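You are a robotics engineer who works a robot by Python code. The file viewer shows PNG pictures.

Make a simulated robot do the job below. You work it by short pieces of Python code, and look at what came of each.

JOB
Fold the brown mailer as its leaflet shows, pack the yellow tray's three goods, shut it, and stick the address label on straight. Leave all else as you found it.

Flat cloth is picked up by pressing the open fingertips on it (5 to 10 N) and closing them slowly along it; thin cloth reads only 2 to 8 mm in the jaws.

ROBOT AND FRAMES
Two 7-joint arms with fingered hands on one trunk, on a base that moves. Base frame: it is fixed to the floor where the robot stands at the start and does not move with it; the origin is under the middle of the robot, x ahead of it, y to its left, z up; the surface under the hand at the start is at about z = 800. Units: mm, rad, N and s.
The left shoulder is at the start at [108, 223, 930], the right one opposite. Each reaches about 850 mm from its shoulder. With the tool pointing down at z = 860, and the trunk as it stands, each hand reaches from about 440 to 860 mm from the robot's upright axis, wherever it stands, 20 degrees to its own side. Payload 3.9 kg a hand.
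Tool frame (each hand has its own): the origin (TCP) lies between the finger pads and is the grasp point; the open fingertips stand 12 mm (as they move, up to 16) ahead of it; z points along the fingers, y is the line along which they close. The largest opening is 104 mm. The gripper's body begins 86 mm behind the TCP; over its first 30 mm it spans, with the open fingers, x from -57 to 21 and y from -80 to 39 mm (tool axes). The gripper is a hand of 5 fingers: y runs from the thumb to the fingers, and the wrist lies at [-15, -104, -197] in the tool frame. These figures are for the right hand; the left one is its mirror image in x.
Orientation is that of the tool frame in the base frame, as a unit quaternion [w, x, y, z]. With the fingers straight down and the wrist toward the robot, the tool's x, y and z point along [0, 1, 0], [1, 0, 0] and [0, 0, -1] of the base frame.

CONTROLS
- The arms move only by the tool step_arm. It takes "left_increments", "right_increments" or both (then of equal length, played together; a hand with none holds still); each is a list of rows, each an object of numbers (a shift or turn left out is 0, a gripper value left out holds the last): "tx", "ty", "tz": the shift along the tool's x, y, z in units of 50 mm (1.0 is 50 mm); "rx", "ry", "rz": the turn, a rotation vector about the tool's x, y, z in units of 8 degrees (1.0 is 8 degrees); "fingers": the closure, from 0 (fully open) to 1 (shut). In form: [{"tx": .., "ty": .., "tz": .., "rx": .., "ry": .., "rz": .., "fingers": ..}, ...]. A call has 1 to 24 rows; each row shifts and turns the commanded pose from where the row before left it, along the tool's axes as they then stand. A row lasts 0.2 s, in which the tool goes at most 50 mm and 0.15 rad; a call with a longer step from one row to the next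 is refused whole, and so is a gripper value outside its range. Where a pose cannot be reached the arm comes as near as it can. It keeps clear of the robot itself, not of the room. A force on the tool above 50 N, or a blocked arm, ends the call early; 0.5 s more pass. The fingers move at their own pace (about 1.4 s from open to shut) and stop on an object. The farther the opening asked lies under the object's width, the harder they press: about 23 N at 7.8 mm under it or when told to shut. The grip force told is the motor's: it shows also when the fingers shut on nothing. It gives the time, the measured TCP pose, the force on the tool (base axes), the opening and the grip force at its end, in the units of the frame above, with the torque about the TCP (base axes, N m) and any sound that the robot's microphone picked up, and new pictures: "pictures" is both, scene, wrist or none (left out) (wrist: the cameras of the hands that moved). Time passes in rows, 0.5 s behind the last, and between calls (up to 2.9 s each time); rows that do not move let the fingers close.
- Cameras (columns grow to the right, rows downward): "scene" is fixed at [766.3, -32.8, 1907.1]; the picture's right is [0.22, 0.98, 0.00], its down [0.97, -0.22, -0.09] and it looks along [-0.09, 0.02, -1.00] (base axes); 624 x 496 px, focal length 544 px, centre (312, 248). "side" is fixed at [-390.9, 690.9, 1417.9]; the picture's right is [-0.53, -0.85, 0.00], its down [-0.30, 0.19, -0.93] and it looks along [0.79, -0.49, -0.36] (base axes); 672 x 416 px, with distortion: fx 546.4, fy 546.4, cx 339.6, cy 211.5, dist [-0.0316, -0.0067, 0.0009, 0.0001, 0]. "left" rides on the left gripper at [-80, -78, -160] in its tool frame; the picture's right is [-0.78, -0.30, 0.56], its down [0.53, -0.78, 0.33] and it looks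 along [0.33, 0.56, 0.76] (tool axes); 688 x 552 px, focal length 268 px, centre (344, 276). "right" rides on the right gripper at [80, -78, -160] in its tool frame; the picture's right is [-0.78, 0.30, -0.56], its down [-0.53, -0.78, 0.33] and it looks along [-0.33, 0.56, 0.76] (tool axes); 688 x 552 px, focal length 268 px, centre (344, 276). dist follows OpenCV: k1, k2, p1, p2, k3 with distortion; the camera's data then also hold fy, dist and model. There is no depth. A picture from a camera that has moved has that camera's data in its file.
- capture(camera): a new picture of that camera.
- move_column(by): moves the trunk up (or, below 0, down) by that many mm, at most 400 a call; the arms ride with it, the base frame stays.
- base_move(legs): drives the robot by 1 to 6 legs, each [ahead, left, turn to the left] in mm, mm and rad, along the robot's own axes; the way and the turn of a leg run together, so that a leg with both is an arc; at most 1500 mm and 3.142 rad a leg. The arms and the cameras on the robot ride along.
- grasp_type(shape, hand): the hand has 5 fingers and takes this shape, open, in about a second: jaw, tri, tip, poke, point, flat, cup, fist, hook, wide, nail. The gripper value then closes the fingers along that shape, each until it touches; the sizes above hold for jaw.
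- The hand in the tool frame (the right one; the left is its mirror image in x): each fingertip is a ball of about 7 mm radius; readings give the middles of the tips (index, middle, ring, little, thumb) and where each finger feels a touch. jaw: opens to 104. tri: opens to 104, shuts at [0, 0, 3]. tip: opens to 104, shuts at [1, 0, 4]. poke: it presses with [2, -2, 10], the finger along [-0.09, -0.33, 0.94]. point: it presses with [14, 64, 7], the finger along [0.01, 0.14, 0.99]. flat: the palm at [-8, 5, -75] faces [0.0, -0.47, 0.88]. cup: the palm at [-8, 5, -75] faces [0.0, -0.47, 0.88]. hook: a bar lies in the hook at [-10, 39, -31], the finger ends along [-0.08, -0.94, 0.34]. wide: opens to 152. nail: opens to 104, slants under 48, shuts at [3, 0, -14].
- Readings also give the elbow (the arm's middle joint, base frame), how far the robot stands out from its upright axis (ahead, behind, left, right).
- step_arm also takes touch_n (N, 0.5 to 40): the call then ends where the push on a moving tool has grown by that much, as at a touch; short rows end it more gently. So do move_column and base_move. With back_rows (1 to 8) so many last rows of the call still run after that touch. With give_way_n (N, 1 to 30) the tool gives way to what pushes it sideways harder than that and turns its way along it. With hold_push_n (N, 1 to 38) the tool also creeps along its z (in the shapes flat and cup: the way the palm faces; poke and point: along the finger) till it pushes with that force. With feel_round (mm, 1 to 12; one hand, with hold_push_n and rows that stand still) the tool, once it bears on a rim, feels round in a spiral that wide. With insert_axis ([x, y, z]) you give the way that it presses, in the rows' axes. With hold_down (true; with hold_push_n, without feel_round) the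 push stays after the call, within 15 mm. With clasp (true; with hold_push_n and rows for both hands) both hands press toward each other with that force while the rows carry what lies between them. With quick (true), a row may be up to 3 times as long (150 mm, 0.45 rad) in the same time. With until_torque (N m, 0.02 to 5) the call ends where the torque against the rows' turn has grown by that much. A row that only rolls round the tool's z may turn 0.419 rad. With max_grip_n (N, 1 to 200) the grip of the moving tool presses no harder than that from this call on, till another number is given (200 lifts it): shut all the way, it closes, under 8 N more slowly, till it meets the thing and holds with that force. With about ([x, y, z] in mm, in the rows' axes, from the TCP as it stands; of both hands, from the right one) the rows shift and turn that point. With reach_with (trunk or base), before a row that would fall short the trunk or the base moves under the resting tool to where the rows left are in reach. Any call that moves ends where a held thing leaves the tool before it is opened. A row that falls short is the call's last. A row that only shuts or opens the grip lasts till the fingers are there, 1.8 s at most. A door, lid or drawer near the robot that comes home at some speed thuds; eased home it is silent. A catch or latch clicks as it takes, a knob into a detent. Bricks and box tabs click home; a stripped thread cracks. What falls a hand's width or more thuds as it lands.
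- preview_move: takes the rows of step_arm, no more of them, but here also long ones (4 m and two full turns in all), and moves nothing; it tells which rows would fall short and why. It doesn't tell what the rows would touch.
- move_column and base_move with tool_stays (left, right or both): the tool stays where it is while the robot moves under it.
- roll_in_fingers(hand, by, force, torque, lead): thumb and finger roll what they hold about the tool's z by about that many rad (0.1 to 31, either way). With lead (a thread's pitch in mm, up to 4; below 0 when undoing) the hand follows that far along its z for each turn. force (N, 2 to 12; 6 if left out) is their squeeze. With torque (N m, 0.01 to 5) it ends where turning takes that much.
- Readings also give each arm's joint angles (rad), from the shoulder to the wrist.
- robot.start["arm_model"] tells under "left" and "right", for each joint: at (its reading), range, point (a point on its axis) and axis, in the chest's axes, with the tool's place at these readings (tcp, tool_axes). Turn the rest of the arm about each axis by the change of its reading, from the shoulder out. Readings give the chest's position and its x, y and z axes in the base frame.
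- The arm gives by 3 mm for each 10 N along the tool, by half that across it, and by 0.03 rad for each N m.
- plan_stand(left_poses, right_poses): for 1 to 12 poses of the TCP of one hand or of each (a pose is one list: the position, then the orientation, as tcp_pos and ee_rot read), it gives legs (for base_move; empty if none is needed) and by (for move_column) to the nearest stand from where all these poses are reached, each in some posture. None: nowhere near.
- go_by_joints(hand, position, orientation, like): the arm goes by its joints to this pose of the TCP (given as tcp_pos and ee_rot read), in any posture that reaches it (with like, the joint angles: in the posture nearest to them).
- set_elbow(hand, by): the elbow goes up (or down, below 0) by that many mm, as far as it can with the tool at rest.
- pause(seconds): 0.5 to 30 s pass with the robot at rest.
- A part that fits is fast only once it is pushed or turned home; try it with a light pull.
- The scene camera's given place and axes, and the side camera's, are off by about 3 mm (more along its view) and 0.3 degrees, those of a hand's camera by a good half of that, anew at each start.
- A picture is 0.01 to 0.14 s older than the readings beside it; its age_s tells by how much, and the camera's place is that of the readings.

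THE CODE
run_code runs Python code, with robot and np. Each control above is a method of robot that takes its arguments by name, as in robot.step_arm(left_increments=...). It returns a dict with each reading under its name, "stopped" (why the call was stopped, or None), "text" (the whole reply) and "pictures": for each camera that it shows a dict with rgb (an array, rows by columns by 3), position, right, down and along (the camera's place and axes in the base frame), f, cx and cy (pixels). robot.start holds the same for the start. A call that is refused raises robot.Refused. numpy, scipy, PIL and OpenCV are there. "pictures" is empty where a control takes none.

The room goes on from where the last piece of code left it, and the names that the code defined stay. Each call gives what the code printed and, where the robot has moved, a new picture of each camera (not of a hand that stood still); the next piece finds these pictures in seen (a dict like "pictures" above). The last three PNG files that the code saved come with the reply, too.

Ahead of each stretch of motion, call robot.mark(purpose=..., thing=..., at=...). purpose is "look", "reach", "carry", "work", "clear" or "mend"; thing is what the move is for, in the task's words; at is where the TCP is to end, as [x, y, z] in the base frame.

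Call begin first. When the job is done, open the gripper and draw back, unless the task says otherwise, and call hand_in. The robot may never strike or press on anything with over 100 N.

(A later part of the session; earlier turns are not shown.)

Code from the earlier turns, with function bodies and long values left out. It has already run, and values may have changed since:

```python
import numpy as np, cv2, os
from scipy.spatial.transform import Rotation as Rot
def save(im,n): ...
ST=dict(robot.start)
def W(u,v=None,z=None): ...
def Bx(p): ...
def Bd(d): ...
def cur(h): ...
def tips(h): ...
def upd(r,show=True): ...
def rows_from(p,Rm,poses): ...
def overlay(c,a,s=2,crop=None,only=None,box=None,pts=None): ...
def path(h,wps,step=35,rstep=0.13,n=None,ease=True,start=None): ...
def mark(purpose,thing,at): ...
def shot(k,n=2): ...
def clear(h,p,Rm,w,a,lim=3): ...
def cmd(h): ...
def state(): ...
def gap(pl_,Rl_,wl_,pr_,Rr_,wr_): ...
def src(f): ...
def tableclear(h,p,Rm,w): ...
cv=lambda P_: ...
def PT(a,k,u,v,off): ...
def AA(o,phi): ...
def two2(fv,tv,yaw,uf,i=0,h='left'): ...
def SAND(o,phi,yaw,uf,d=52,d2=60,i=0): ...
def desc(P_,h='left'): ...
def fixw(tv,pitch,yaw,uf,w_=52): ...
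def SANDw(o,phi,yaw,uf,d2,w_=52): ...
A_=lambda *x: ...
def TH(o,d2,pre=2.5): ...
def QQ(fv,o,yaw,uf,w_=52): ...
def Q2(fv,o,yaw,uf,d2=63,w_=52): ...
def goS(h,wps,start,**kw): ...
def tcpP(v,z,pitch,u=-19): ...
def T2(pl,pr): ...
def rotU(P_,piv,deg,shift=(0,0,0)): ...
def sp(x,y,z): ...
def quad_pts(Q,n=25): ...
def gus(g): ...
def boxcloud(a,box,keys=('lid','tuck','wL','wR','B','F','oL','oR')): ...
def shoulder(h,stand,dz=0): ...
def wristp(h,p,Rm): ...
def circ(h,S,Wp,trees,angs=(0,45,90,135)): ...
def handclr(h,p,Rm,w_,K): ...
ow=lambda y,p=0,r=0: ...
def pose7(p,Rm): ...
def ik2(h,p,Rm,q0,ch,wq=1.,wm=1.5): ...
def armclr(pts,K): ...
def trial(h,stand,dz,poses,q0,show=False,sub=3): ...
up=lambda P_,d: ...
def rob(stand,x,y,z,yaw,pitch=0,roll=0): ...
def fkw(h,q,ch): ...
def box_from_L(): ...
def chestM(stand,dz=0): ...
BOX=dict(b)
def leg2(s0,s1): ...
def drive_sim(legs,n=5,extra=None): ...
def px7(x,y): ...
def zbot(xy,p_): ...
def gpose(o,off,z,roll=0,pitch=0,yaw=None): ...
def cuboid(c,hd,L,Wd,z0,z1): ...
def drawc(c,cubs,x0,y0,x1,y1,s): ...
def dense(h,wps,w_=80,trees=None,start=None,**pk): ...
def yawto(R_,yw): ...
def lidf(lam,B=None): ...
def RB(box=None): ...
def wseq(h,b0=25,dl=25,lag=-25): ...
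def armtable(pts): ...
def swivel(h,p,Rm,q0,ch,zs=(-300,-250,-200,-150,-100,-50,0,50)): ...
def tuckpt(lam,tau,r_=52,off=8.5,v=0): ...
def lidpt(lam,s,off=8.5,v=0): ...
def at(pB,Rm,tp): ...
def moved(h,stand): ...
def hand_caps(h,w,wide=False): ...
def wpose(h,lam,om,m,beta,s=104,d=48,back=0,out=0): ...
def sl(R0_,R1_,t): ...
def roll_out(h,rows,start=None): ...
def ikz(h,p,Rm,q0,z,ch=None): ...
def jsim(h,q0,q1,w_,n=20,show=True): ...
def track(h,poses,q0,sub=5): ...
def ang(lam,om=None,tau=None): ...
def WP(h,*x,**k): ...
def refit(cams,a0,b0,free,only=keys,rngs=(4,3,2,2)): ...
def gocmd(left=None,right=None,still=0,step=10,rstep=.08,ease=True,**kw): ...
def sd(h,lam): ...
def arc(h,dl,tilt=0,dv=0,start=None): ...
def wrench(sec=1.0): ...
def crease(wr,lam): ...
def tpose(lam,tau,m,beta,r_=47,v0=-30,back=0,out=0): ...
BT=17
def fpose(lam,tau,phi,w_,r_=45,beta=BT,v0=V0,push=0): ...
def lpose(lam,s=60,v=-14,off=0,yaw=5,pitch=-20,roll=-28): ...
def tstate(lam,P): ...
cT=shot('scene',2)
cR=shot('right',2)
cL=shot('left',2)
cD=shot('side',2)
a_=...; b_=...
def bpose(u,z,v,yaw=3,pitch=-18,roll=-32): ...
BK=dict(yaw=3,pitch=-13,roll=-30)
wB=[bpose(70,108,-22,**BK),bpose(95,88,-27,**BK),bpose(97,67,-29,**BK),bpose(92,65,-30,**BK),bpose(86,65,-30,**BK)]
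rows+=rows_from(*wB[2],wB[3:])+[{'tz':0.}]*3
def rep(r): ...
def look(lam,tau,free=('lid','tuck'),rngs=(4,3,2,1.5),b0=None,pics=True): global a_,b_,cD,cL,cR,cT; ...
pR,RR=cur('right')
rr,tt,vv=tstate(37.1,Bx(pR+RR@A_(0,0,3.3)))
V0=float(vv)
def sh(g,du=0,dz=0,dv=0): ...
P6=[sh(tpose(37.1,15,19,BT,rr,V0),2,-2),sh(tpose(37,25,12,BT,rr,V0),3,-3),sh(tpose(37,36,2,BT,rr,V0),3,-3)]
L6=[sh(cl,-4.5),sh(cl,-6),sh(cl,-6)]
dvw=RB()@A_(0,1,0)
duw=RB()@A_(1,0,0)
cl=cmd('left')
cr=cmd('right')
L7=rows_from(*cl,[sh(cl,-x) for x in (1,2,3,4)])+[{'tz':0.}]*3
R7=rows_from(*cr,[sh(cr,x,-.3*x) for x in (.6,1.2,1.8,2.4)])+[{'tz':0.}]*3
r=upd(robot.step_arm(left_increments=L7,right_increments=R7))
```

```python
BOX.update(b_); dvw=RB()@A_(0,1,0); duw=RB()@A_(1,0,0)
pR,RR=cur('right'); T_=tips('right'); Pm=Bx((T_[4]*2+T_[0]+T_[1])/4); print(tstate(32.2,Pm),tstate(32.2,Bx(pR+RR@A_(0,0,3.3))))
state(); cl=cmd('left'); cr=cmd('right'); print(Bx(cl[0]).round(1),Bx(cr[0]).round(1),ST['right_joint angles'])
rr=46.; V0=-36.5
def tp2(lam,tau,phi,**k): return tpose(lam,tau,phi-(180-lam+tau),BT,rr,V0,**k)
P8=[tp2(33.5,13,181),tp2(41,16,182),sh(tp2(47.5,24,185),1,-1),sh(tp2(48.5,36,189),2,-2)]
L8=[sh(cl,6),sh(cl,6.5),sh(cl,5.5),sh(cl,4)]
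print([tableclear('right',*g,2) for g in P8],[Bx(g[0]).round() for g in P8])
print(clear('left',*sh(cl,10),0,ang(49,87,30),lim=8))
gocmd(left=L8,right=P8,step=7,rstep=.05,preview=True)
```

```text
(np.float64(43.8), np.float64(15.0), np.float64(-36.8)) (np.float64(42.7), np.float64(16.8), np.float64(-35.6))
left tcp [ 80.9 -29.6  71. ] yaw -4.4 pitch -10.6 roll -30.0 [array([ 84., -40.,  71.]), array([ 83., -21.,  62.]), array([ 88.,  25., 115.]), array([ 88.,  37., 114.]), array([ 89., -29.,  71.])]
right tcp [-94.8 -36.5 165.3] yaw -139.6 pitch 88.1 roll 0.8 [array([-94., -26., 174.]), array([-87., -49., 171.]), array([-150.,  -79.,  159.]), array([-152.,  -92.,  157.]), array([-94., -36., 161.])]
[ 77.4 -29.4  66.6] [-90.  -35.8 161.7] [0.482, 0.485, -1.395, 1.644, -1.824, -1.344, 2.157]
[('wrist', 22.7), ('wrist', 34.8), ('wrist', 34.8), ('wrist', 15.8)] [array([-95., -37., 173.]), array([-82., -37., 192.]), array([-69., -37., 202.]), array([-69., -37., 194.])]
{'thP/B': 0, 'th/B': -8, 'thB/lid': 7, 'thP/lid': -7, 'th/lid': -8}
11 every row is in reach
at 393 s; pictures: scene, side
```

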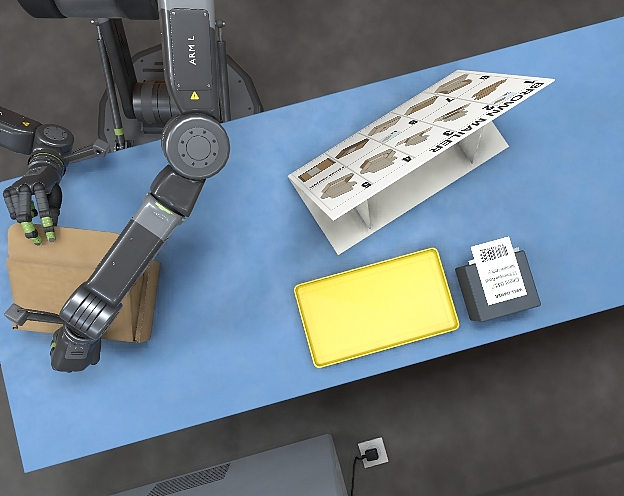

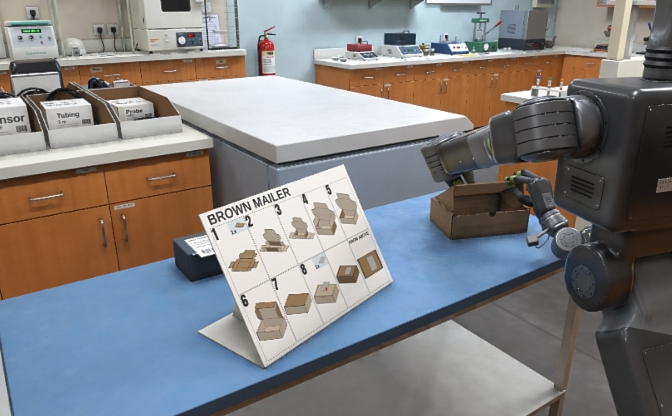

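```python
rr=44.5
P8=[tp2(33.5,13,181),tp2(41,16,182),sh(tp2(47.5,24,185),1,-1),sh(tp2(48.5,35,188),1.5,-1.5)]
mark('mend','brown mailer (fold the lid tuck in)',P8[-1][0])
r=gocmd(left=L8,right=P8,step=6,rstep=.05,still=3,max_grip_n=22); rep(r); print(ST['right_fingertips'])
look(48,32,rngs=(6,4,3,2,1.5))
```

```text
t 395.5 stopped: None
  l tcpB [ 81.2 -27.8  65.8] F [ 6.6  0.4 -0.6] w 0.0 gf 21.8 idx [ 81.4 -39.2  68.6] th [ 95.6 -29.5  67.1]
  r tcpB [-69.3 -36.7 197.1] F [-7.9 -0.   6.3] w 0.5 gf 22.0 idx [-66.4 -32.  204.8] th [-67.5 -37.2 193.3]
   | left_mean force: [6.17, -2.29, -0.71]
   | right_mean force: [-7.03, 3.37, 6.15]
   | right_touch: [[3.2, 3.8, 3.6], [-6.9, 3.6, 3.0], -, -, [-1.3, -0.2, 2.1]]
   | left joints allow a turn about the tool's z of: [0.524, -0.698]
   | right joints allow a turn about the tool's z of: [1.571, -1.571]
left F [ 6.6 -0.2 -0.7] M [ 0.01 -0.08 -0.02]
right F [-7.7  1.   6.2] M [-0.08  0.07 -0.04]
[[4.2, 6.8, 5.1], [-7.9, 6.5, 4.9], [-24.8, -3.9, -65.4], [-36.6, -5.6, -71.1], [-1.2, -3.9, 1.0]]
fit n [72, 0, 74] med 0.21 [ 664.2 -445.9  800.4] -16.85 {'F': 85.7, 'B': 90.3, 'eBR': 90, 'eFR': 90, 'oR': 90, 'eBL': 90, 'iR': 181, 'eFL': 90, 'sR': 88, 'lid': np.float64(40.0), 'wL': 87, 'oL': 90, 'iL': 181, 'sL': 88, 'wR': 87, 'tuck': np.float64(37.0)}
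lam 49.7 tau 37.0 shift [-3.7 -1.1  0. ] 1.7
at 397 s; pictures: scene, right, left, side, b.png, c.png
```

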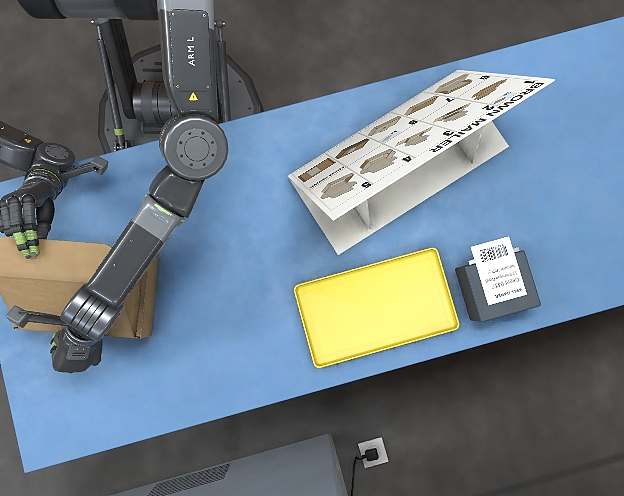

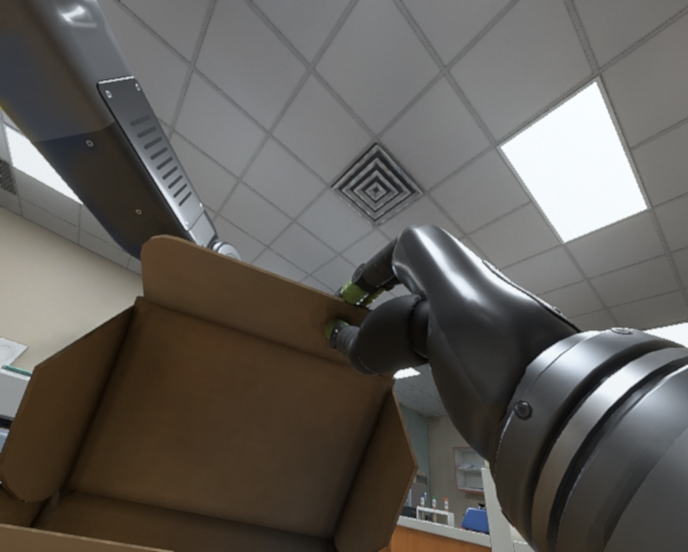

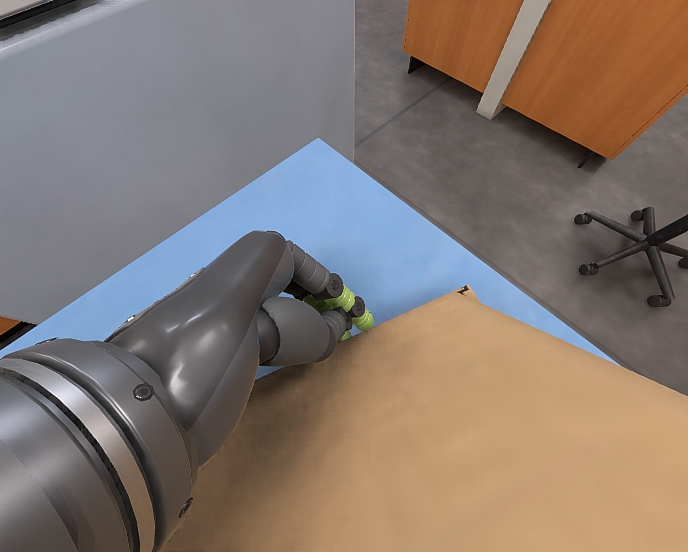

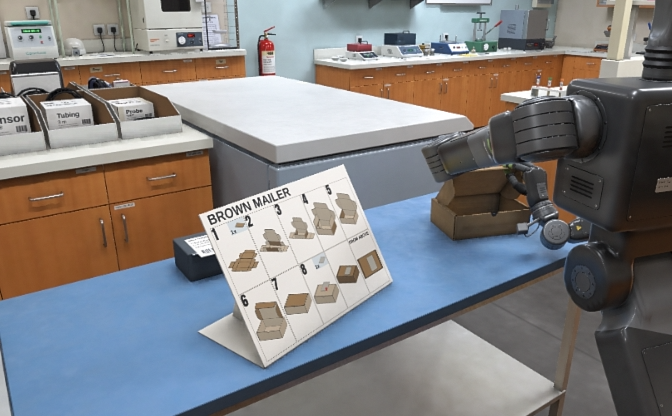

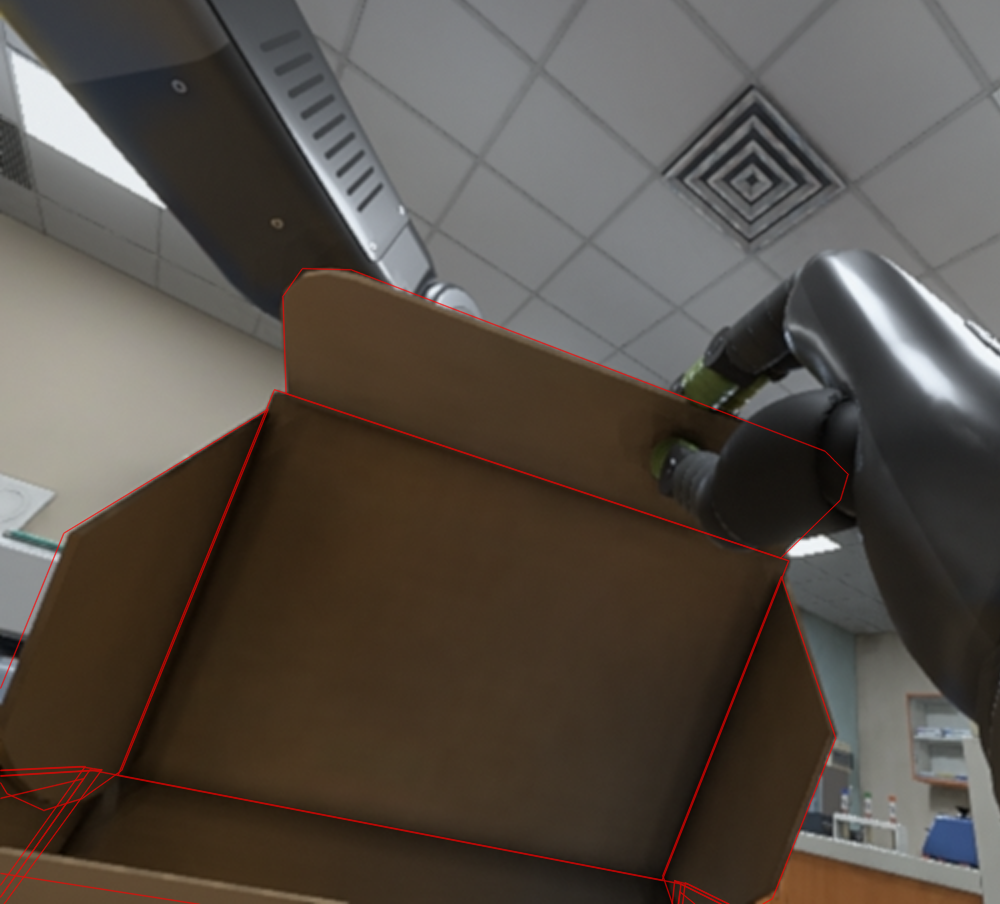

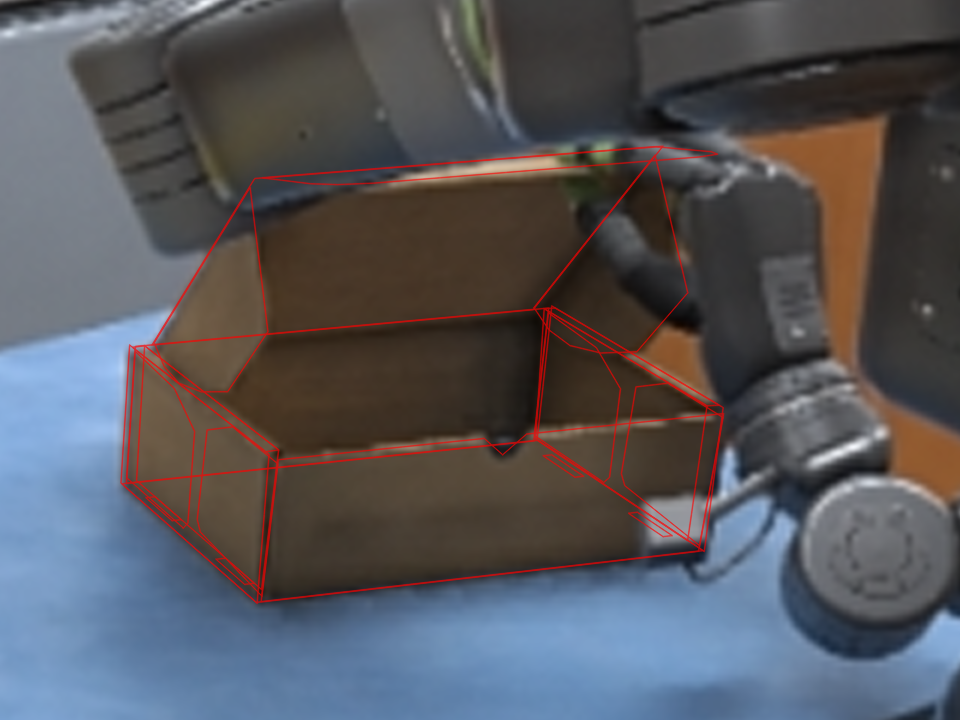

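```python
BOX.update(b_); dvw=RB()@A_(0,1,0); duw=RB()@A_(1,0,0)
pR,RR=cur('right'); T_=tips('right'); Pm=Bx((T_[4]*2+T_[0]+T_[1])/4); print(tstate(49.7,Pm),tstate(49.7,Bx(pR+RR@A_(0,0,3.3))),Bx(cmd('right')[0]).round(1),ST['left_fingertips'])
rr=float(tstate(49.7,Pm)[0]); V0=float(Pm[1])
P9=[sh(tp2(49,46,186),1.5,-2.5),sh(tp2(48.3,58,183),1.5,-2.5),sh(tp2(47.5,70,180),2,-2.5)]
print([tableclear('right',*g,2) for g in P9],[Bx(g[0]).round() for g in P9])
gocmd(right=P9,step=5,rstep=.05,preview=True)
mark('work','brown mailer (fold the lid tuck in)',P9[-1][0])
r=gocmd(right=P9,step=5,rstep=.05,still=3,max_grip_n=12); rep(r); print(ST['right_fingertips'])
look(48,68,rngs=(6,4,3,2,1.5))
```

```text
(np.float64(44.1), np.float64(36.1), np.float64(-34.6)) (np.float64(43.8), np.float64(37.6), np.float64(-32.9)) [-65.  -35.3 194.7] [[-11.3, 0.5, 3.3], [9.8, -2.6, -0.2], [25.1, -5.3, -65.9], [36.4, -5.8, -70.8], [-2.6, 14.0, -3.1]]
[('wrist', 19.9), ('wrist', 22.0), ('wrist', 24.7)] [array([-68., -36., 187.]), array([-68., -36., 176.]), array([-67., -35., 165.])]
7 every row is in reach
t 401.5 stopped: None
  l tcpB [ 83.7 -29.5  65.9] F [ 7.1 -0.8 -0.9] w 0.0 gf 21.8 idx [ 83.5 -40.9  68.7] th [ 98.  -31.6  67.2]
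  r tcpB [-70.6 -35.3 169.1] F [-8.   1.1  9. ] w 1.2 gf 11.9 idx [-70.  -24.2 174.5] th [-68.2 -36.6 161.2]
   | left_mean force: [6.63, -2.07, -1.27]
   | right_mean force: [-7.72, 3.73, 9.19]
   | right_touch: [[10.3, 2.9, 6.0], [-14.7, 2.8, 9.4], -, -, [-1.8, -3.2, -0.1]]
   | right joints allow a turn about the tool's z of: [2.269, -4.538]
left F [ 6.9 -0.1 -1.3] M [-0.02 -0.09 -0.01]
right F [-8.5  1.3  9.2] M [-0.   -0.3  -0.02]
[[9.9, 6.6, 3.5], [-11.8, 6.4, 4.8], [-24.8, -3.9, -65.4], [-36.6, -5.6, -71.1], [-0.9, -8.0, 2.0]]
fit n [77, 0, 83] med 0.13 [ 663.4 -446.   800.4] -16.64 {'F': 85.7, 'B': 90.3, 'eBR': 90, 'eFR': 90, 'oR': 90, 'eBL': 90, 'iR': 181, 'eFL': 90, 'sR': 88, 'lid': np.float64(41.5), 'wL': 87, 'oL': 90, 'iL': 181, 'sL': 88, 'wR': 87, 'tuck': np.float64(65.2)}
lam 48.2 tau 65.2 shift [-0.7 -0.2  0. ] 0.2
at 403 s; pictures: scene, right, side, b.png, c.png
```

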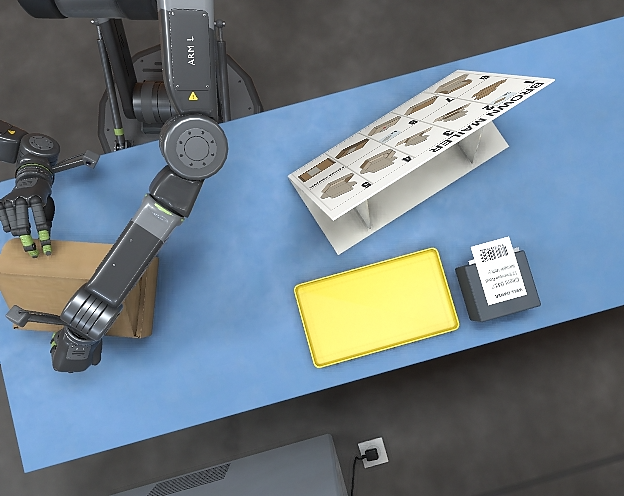

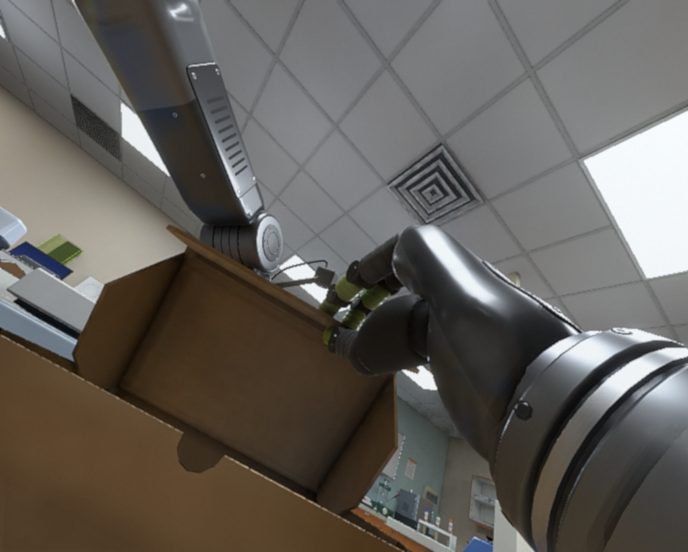

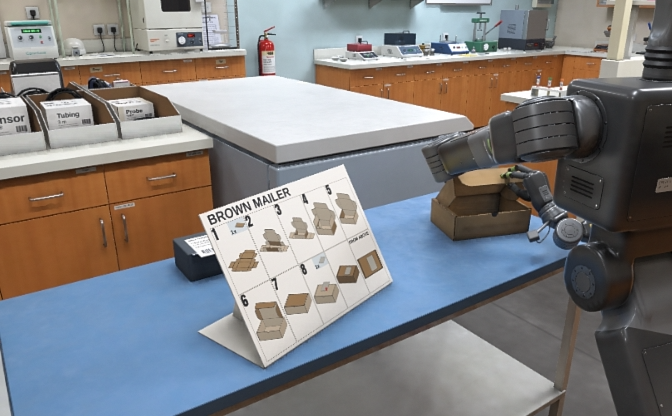

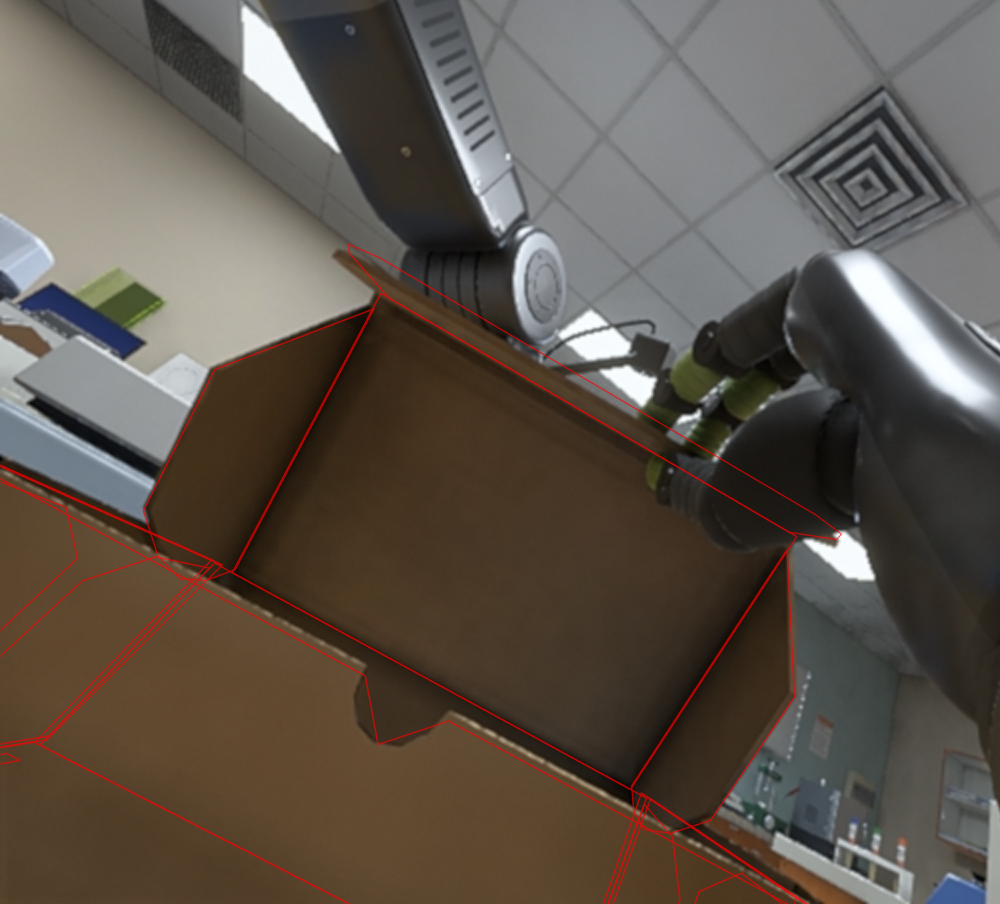

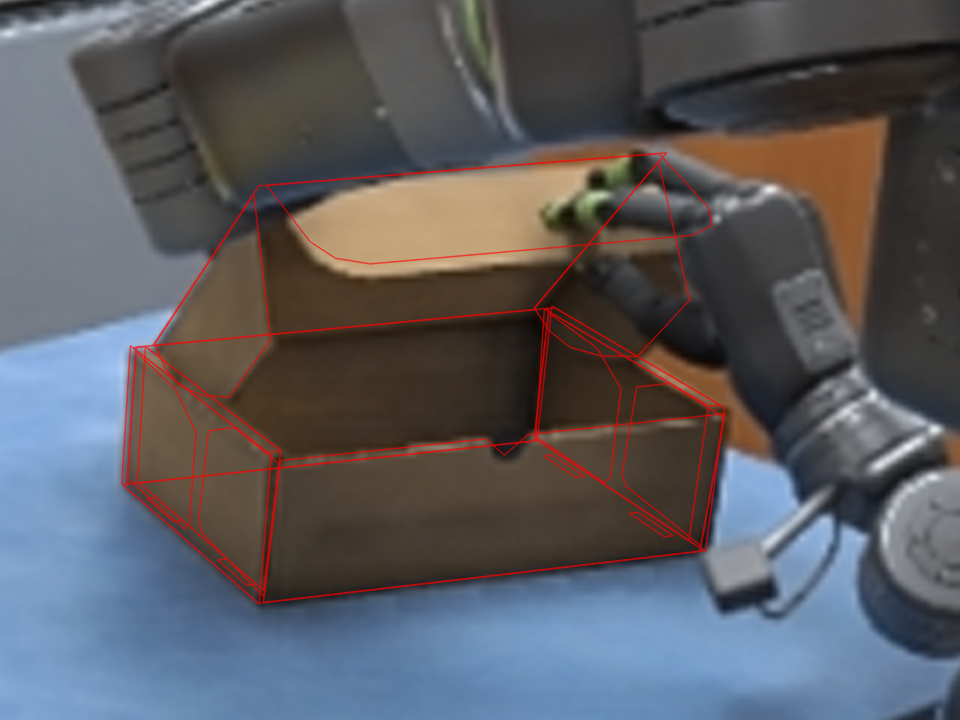

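```python
BOX.update(b_); dvw=RB()@A_(0,1,0); duw=RB()@A_(1,0,0)
T_=tips('right'); Pf=Bx((T_[0]+T_[1])/2); print(tstate(48.2,Pf),Bx(cmd('right')[0]).round(1)); V0=float(Pf[1])
P10=[]; 
for lam,tau,phi,w_,r_,b,pu in ((47.8,75,177,10,44,16,2),(47.6,84,169,24,43.5,13,1.5),(47.3,94,160,36,43,10,1),(47,103,151,45,43,8,1)):
    g=fpose(lam,tau,phi,w_,r_,b,V0,pu); P10.append(g+(1-w_/104,)); print(Bx(g[0]).round(1),clear('right',*g,w_,ang(lam,87,tau),lim=8),tableclear('right',*g,w_))
gocmd(right=P10,step=6,rstep=.065,ease=False,preview=True)
mark('work','brown mailer (fold the lid tuck in)',P10[-1][0])
r=gocmd(right=P10,step=6,rstep=.065,ease=False,still=3); rep(r); print(ST['right_fingertips'])
look(47,103,rngs=(6,4,3,2,1.5))
```

```text
(np.float64(43.6), np.float64(61.7), np.float64(-33.9)) [-65.7 -34.8 165.6]
[-70.7 -36.5 159.2] {'idx/tuck': -1, 'mid/tuck': -1, 'th/tuck': 4} ('wrist', 30.6)
[-71.1 -37.7 147. ] {'idx/tuck': -1, 'mid/tuck': -1} ('wrist', 48.8)
[-72.3 -38.2 136.3] {'idx/tuck': 0, 'mid/tuck': 0} ('wrist', 71.6)
[-73.7 -38.  128.7] {'idx/tuck': 0, 'mid/tuck': -1} ('thP', 92.2)
10 every row is in reach
t 408.1 stopped: None
  l tcpB [ 85.2 -29.9  67.3] F [ 4.4  0.2 -0.9] w 0.0 gf 22.0 idx [ 85.  -41.3  70. ] th [ 99.6 -32.1  68.5]
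  r tcpB [-76.8 -38.5 130.8] F [-4.8  0.2  4.9] w 45.8 gf 0.0 idx [-59.3 -25.6 153.8] th [-89.  -41.8 103.7]
   | left_mean force: [4.25, -1.44, -0.57]
   | right_mean force: [-4.38, 2.34, 4.9]
   | right_touch: [[13.0, 30.5, 12.4], [-12.3, 28.8, 11.6], -, -, -]
   | right joints allow a turn about the tool's z of: [1.396, -4.014]
left F [ 4.5 -0.2 -0.6] M [-0.01 -0.07 -0.02]
right F [-4.9  1.   4.9] M [-0.02 -0.22  0.04]
[[8.7, 30.1, 4.1], [-8.4, 30.1, 4.3], [-24.9, -7.1, -54.4], [-37.2, -7.9, -61.6], [0.8, -29.8, 2.7]]
fit n [69, 50, 78] med 0.26 [ 662.7 -448.3  800.4] -15.77 {'F': 85.7, 'B': 90.3, 'eBR': 90, 'eFR': 90, 'oR': 90, 'eBL': 90, 'iR': 181, 'eFL': 90, 'sR': 88, 'lid': np.float64(47.9), 'wL': 87, 'oL': 90, 'iL': 181, 'sL': 88, 'wR': 87, 'tuck': np.float64(99.5)}
lam 41.8 tau 99.5 shift [-0.  -2.4  0. ] 0.9
at 409 s; pictures: scene, right, side, b.png, c.png
```

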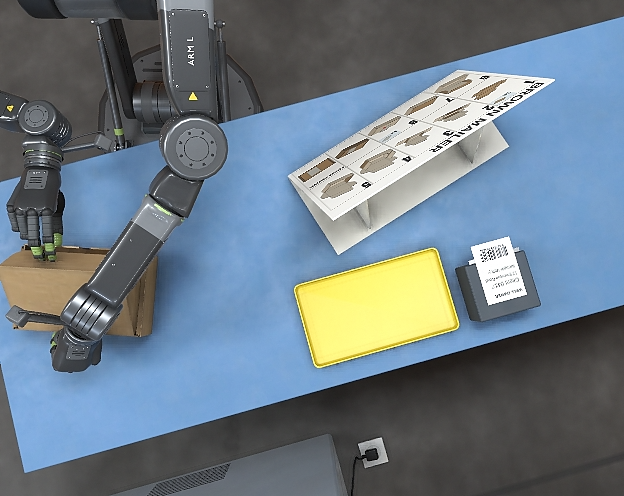

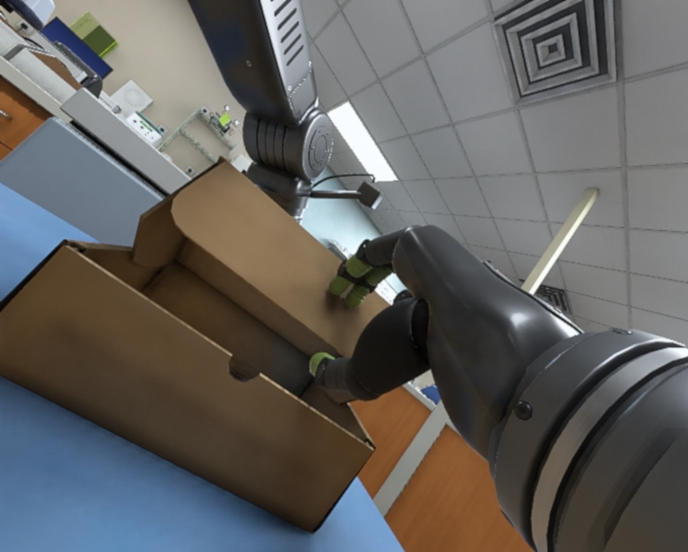

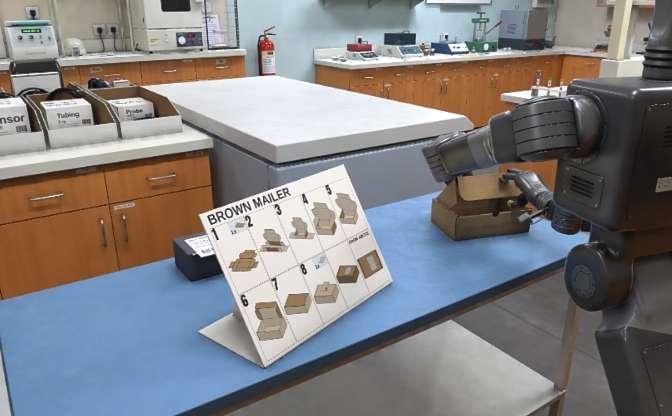

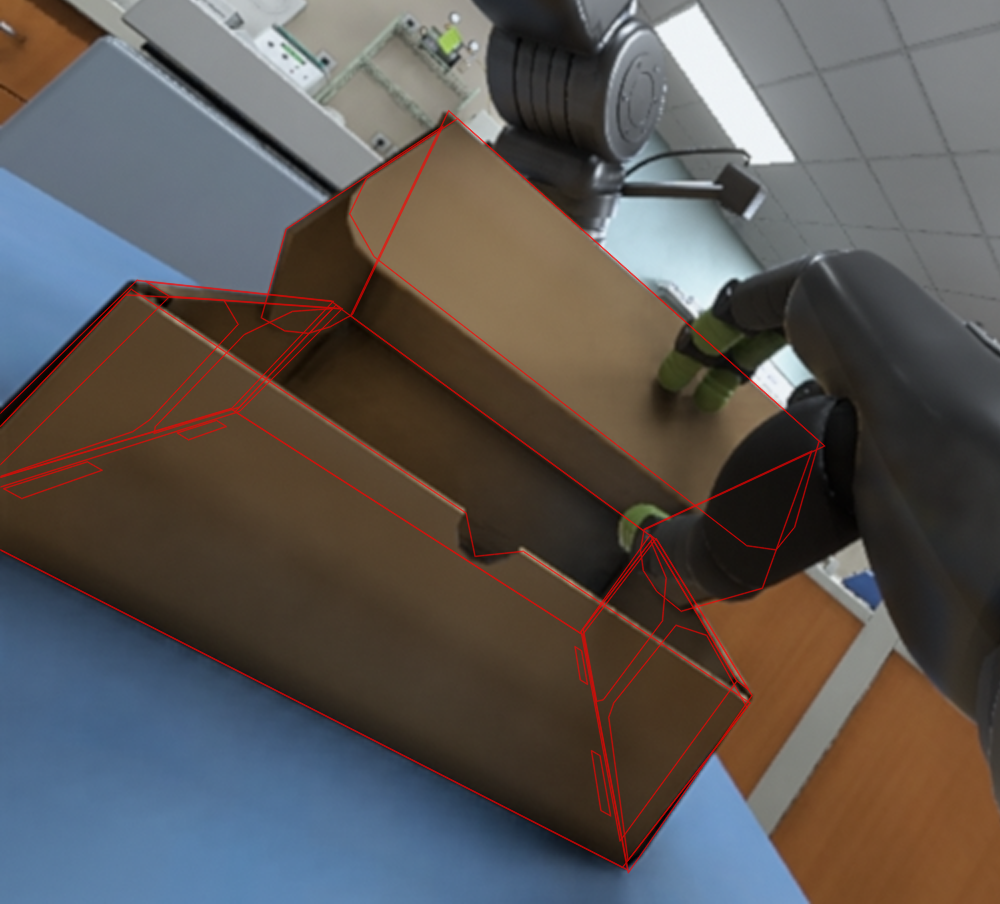

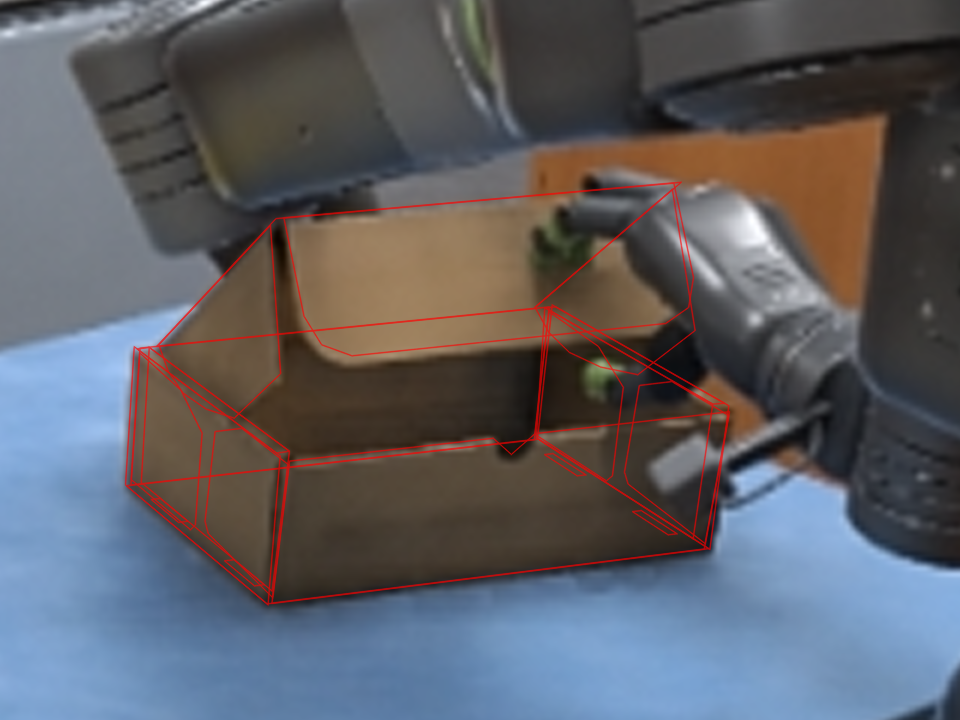

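```python
BOX.update(b_); dvw=RB()@A_(0,1,0); duw=RB()@A_(1,0,0)
FT=A_(0,30.1,4.2)
def farc(dl,inw=0,dphi=0,start=None):
    p,Rm=start or CR; P=Bx(p+Rm@FT); H=lidf(90)[0]; D=P-H; D[1]=0
    Q=H+Rot.from_euler('y',-np.radians(dl)).as_matrix()@(D*(1-inw/np.linalg.norm(D)))+A_(0,P[1],0)
    R2=RB()@Rot.from_euler('y',-np.radians(dphi)).as_matrix()@RB().T@Rm
    return W(*Q)-R2@FT,R2
def fstate(lam):
    T_=tips('right'); P=Bx((T_[0]+T_[1])/2); H,e,n=lidf(lam); D=P-(H+149.5*e); ro=np.hypot(D@e,D@n); r_=np.sqrt(ro**2-9.5**2)
    return 'finger r %.1f tau %.1f v %.1f'%(r_,np.degrees(np.arctan2(D@n,D@e)+np.arctan2(9.5,r_)),P[1])
print(fstate(41.8))
CR=cmd('right'); P11=[farc(4,.5,-1.5),farc(8,1,-3)]
for g in P11: print(Bx(g[0]).round(),clear('right',*g,45,ang(35,87,102),lim=12))
mark('work','brown mailer (shut the lid, tuck inside)',P11[-1][0])
r=gocmd(right=P11,step=5,still=3); rep(r)
look(35,102,rngs=(6,4,3,2,1.5)); lamN=180-a_['B']-a_['lid']; print(fstate(lamN))
```

```text
finger r 29.1 tau 99.1 v -30.8
[-81. -35. 119.] {'idx/tuck': 0, 'mid/tuck': -1}
[-85. -35. 109.] {'th/F': 11, 'idx/tuck': 0, 'mid/tuck': -1}
t 413.4 stopped: None
  l tcpB [ 84.9 -29.   67.2] F [ 4.5  0.6 -0.4] w 0.0 gf 22.2 idx [ 84.6 -40.4  69.9] th [ 99.3 -31.4  68.4]
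  r tcpB [-85.6 -34.8 111.3] F [-3.  -0.7  2.9] w 45.1 gf 0.1 idx [-66.  -22.3 134.5] th [-99.3 -38.   84.9]
   | left_mean force: [4.04, -1.01, -0.01]
   | right_mean force: [-3.19, 1.26, 2.91]
   | right_touch: [[4.9, 33.1, 11.3], -, -, -, -]
   | right joints allow a turn about the tool's z of: [1.396, -4.014]
left F [ 4.2  0.1 -0. ] M [ 0.02 -0.01 -0.04]
right F [-3.4  0.3  2.9] M [-0.03 -0.15  0.05]
fit n [91, 46, 77] med 0.22 [ 661.6 -446.9  800.4] -15.74 {'F': 85.7, 'B': 90.3, 'eBR': 90, 'eFR': 90, 'oR': 90, 'eBL': 90, 'iR': 181, 'eFL': 90, 'sR': 88, 'lid': np.float64(50.4), 'wL': 87, 'oL': 90, 'iL': 181, 'sL': 88, 'wR': 87, 'tuck': np.float64(92.3)}
lam 39.3 tau 92.3 shift [-1.4  1.   0. ] 0.0
finger r 42.6 tau 104.5 v -30.7
at 415 s; pictures: scene, right, side, b.png, c.png
```

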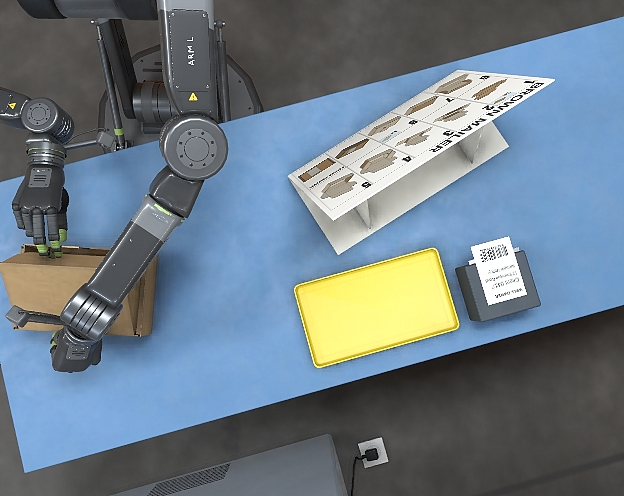

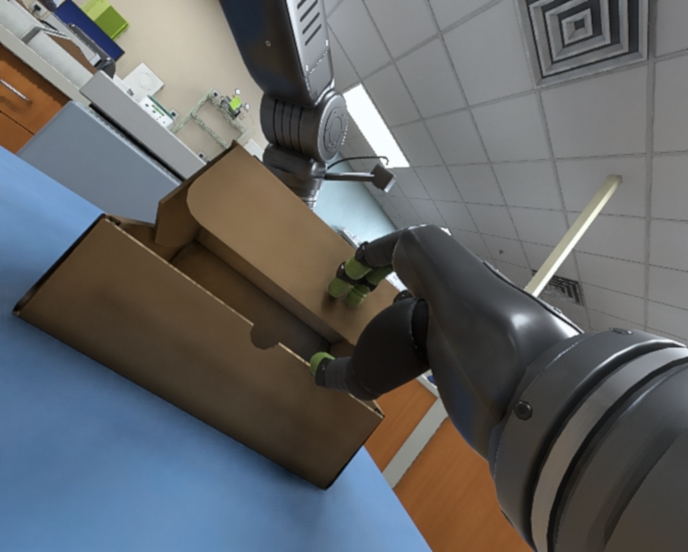

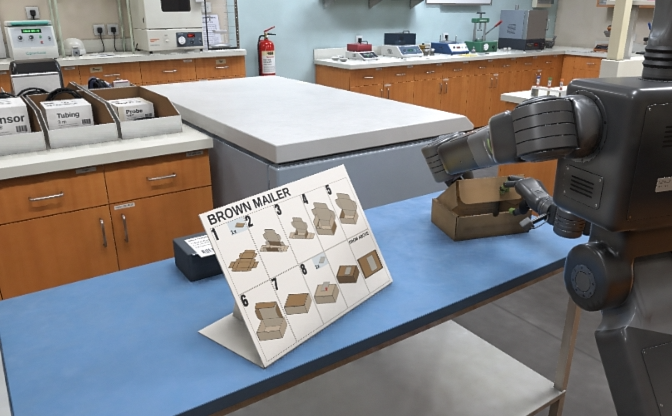

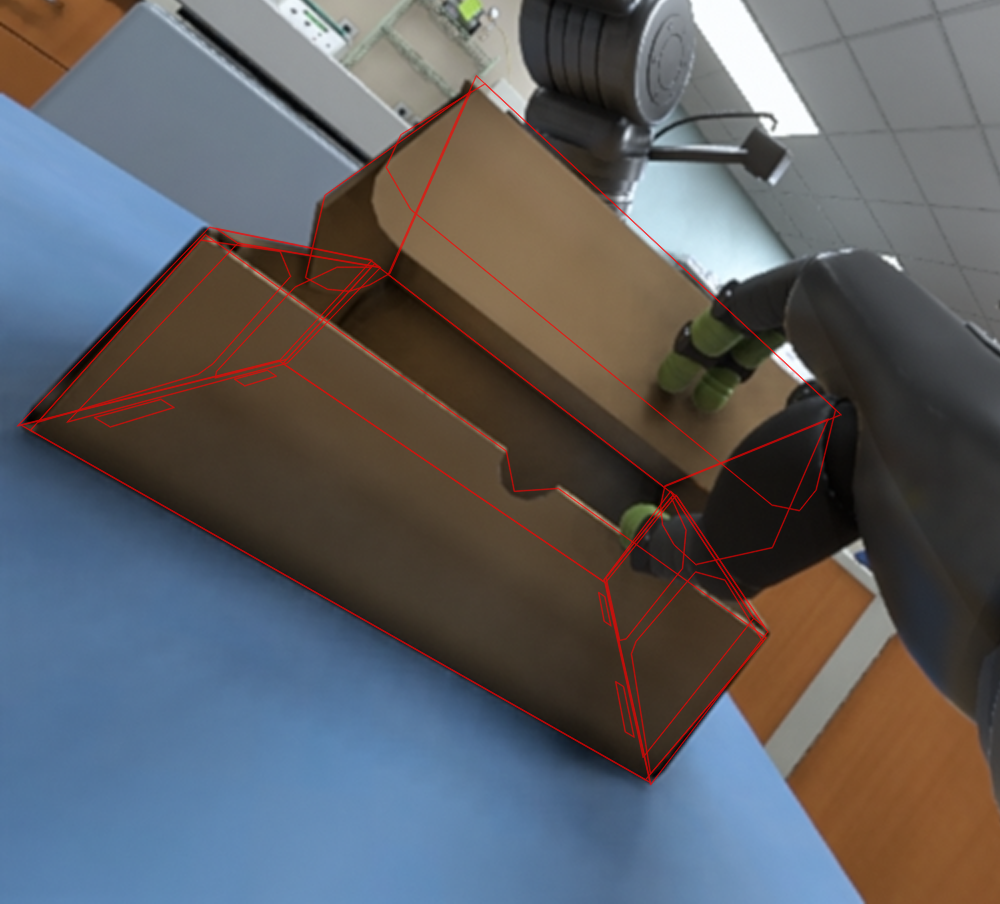

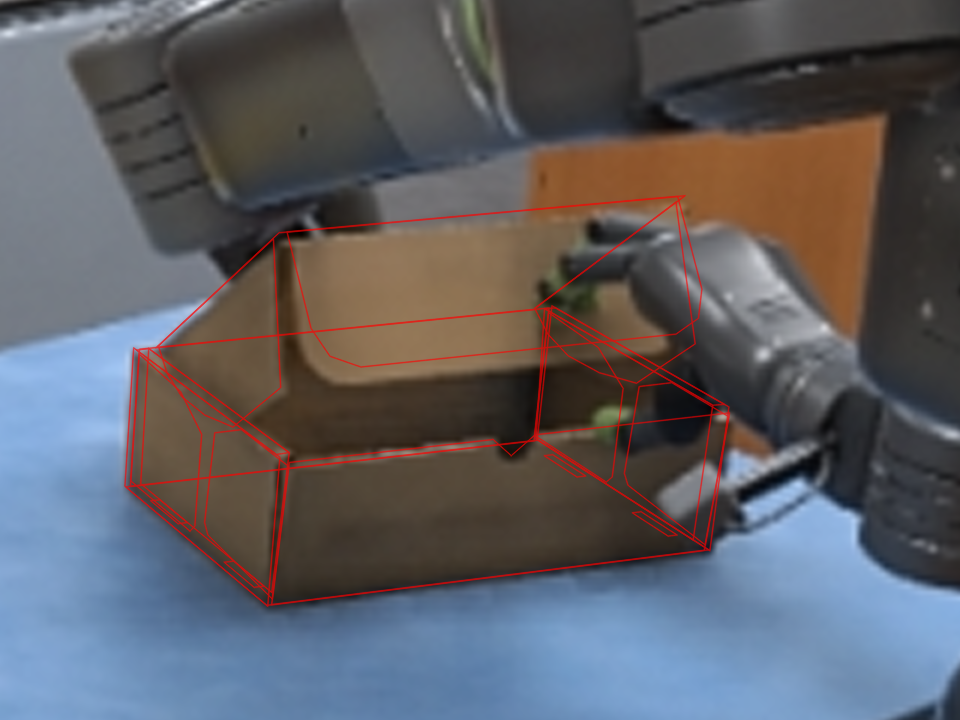

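```python
a_,b_=refit([cT,cR,cD],ang(38.2,87,103),b_,('lid','tuck'),rngs=(2.5,2,1.5),only=('F','oL','sL','lid','tuck','wL','wR')); lamN=180-a_['B']-a_['lid']
BOX.update(b_); dvw=RB()@A_(0,1,0); duw=RB()@A_(1,0,0); print(lamN,fstate(lamN))
print([Bx(t).round(1) for t in tips('left')[[0,1,4]]]); cl=cmd('left'); TM=np.array(ST['left_fingertips'][1]); print('cmd mid',Bx(cl[0]+cl[1]@TM).round(1))
vL=-24.
def mpose(P): return W(P[0],vL,P[2])-cl[1]@TM,cl[1]
def onlid(lam,s,pen=3): return mpose(lidpt(lam,s,9-pen))
H=lidf(90)[0]
def corner(a,pen=3): return mpose(H+(9-pen)*A_(np.cos(np.radians(a)),0,np.sin(np.radians(a))))
CR=cmd('right')
L12=[corner(0,4),corner(50,3.5),onlid(lamN,16,3),onlid(lamN-1,32,3),onlid(lamN-6,45,3)]
R12=[farc(0),farc(0),farc(.5),farc(1.5,0,-.5),farc(5,.5,-1.5)]
print([Bx(g[0]+g[1]@TM).round(1) for g in L12]); print([clear('right',*g,45,ang(lamN-5,87,104),lim=12) for g in R12[-1:]])
print(gap(*L12[-1],0,*R12[-1],45))
rowsL,_=path('left',L12,step=6,start=cl,ease=False); N=len(rowsL); k=int(N*.55)
rowsR=[{'tz':0.}]*k+path('right',R12[-1:],start=CR,n=N-k,ease=False)[0]
print(N,robot.preview_move(left_increments=rowsL,right_increments=rowsR)['text'].split('\n')[0])
save(overlay(cR,a_,s=2,crop=(0,100,500,552),box=b_),'b.png')
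```

```text
fit n [82, 46, 77] med 0.22 [ 661.6 -446.9  800.4] -15.74 {'F': 85.7, 'B': 90.3, 'eBR': 90, 'eFR': 90, 'oR': 90, 'eBL': 90, 'iR': 181, 'eFL': 90, 'sR': 88, 'lid': np.float64(50.4), 'wL': 87, 'oL': 90, 'iL': 181, 'sL': 88, 'wR': 87, 'tuck': np.float64(104.6)}
39.299454528828015 finger r 41.7 tau 106.3 v -31.6
[array([ 86. , -41.4,  69.9]), array([ 83.3, -21.6,  63.5]), array([100.7, -32.4,  68.4])]
cmd mid [ 82.4 -22.1  63. ]
[array([ 81.1, -24. ,  74.4]), array([ 79.7, -24. ,  78.6]), array([ 67.5, -24. ,  89.2]), array([ 54.7, -24. ,  98.9]), array([ 41.8, -24. , 104.1])]
[{'idx/tuck': 0, 'mid/tuck': -2}]
(np.float64(83.3), 'thP', 'mid')
11 every row is in reach
at 418 s; pictures: scene, side, b.png
```

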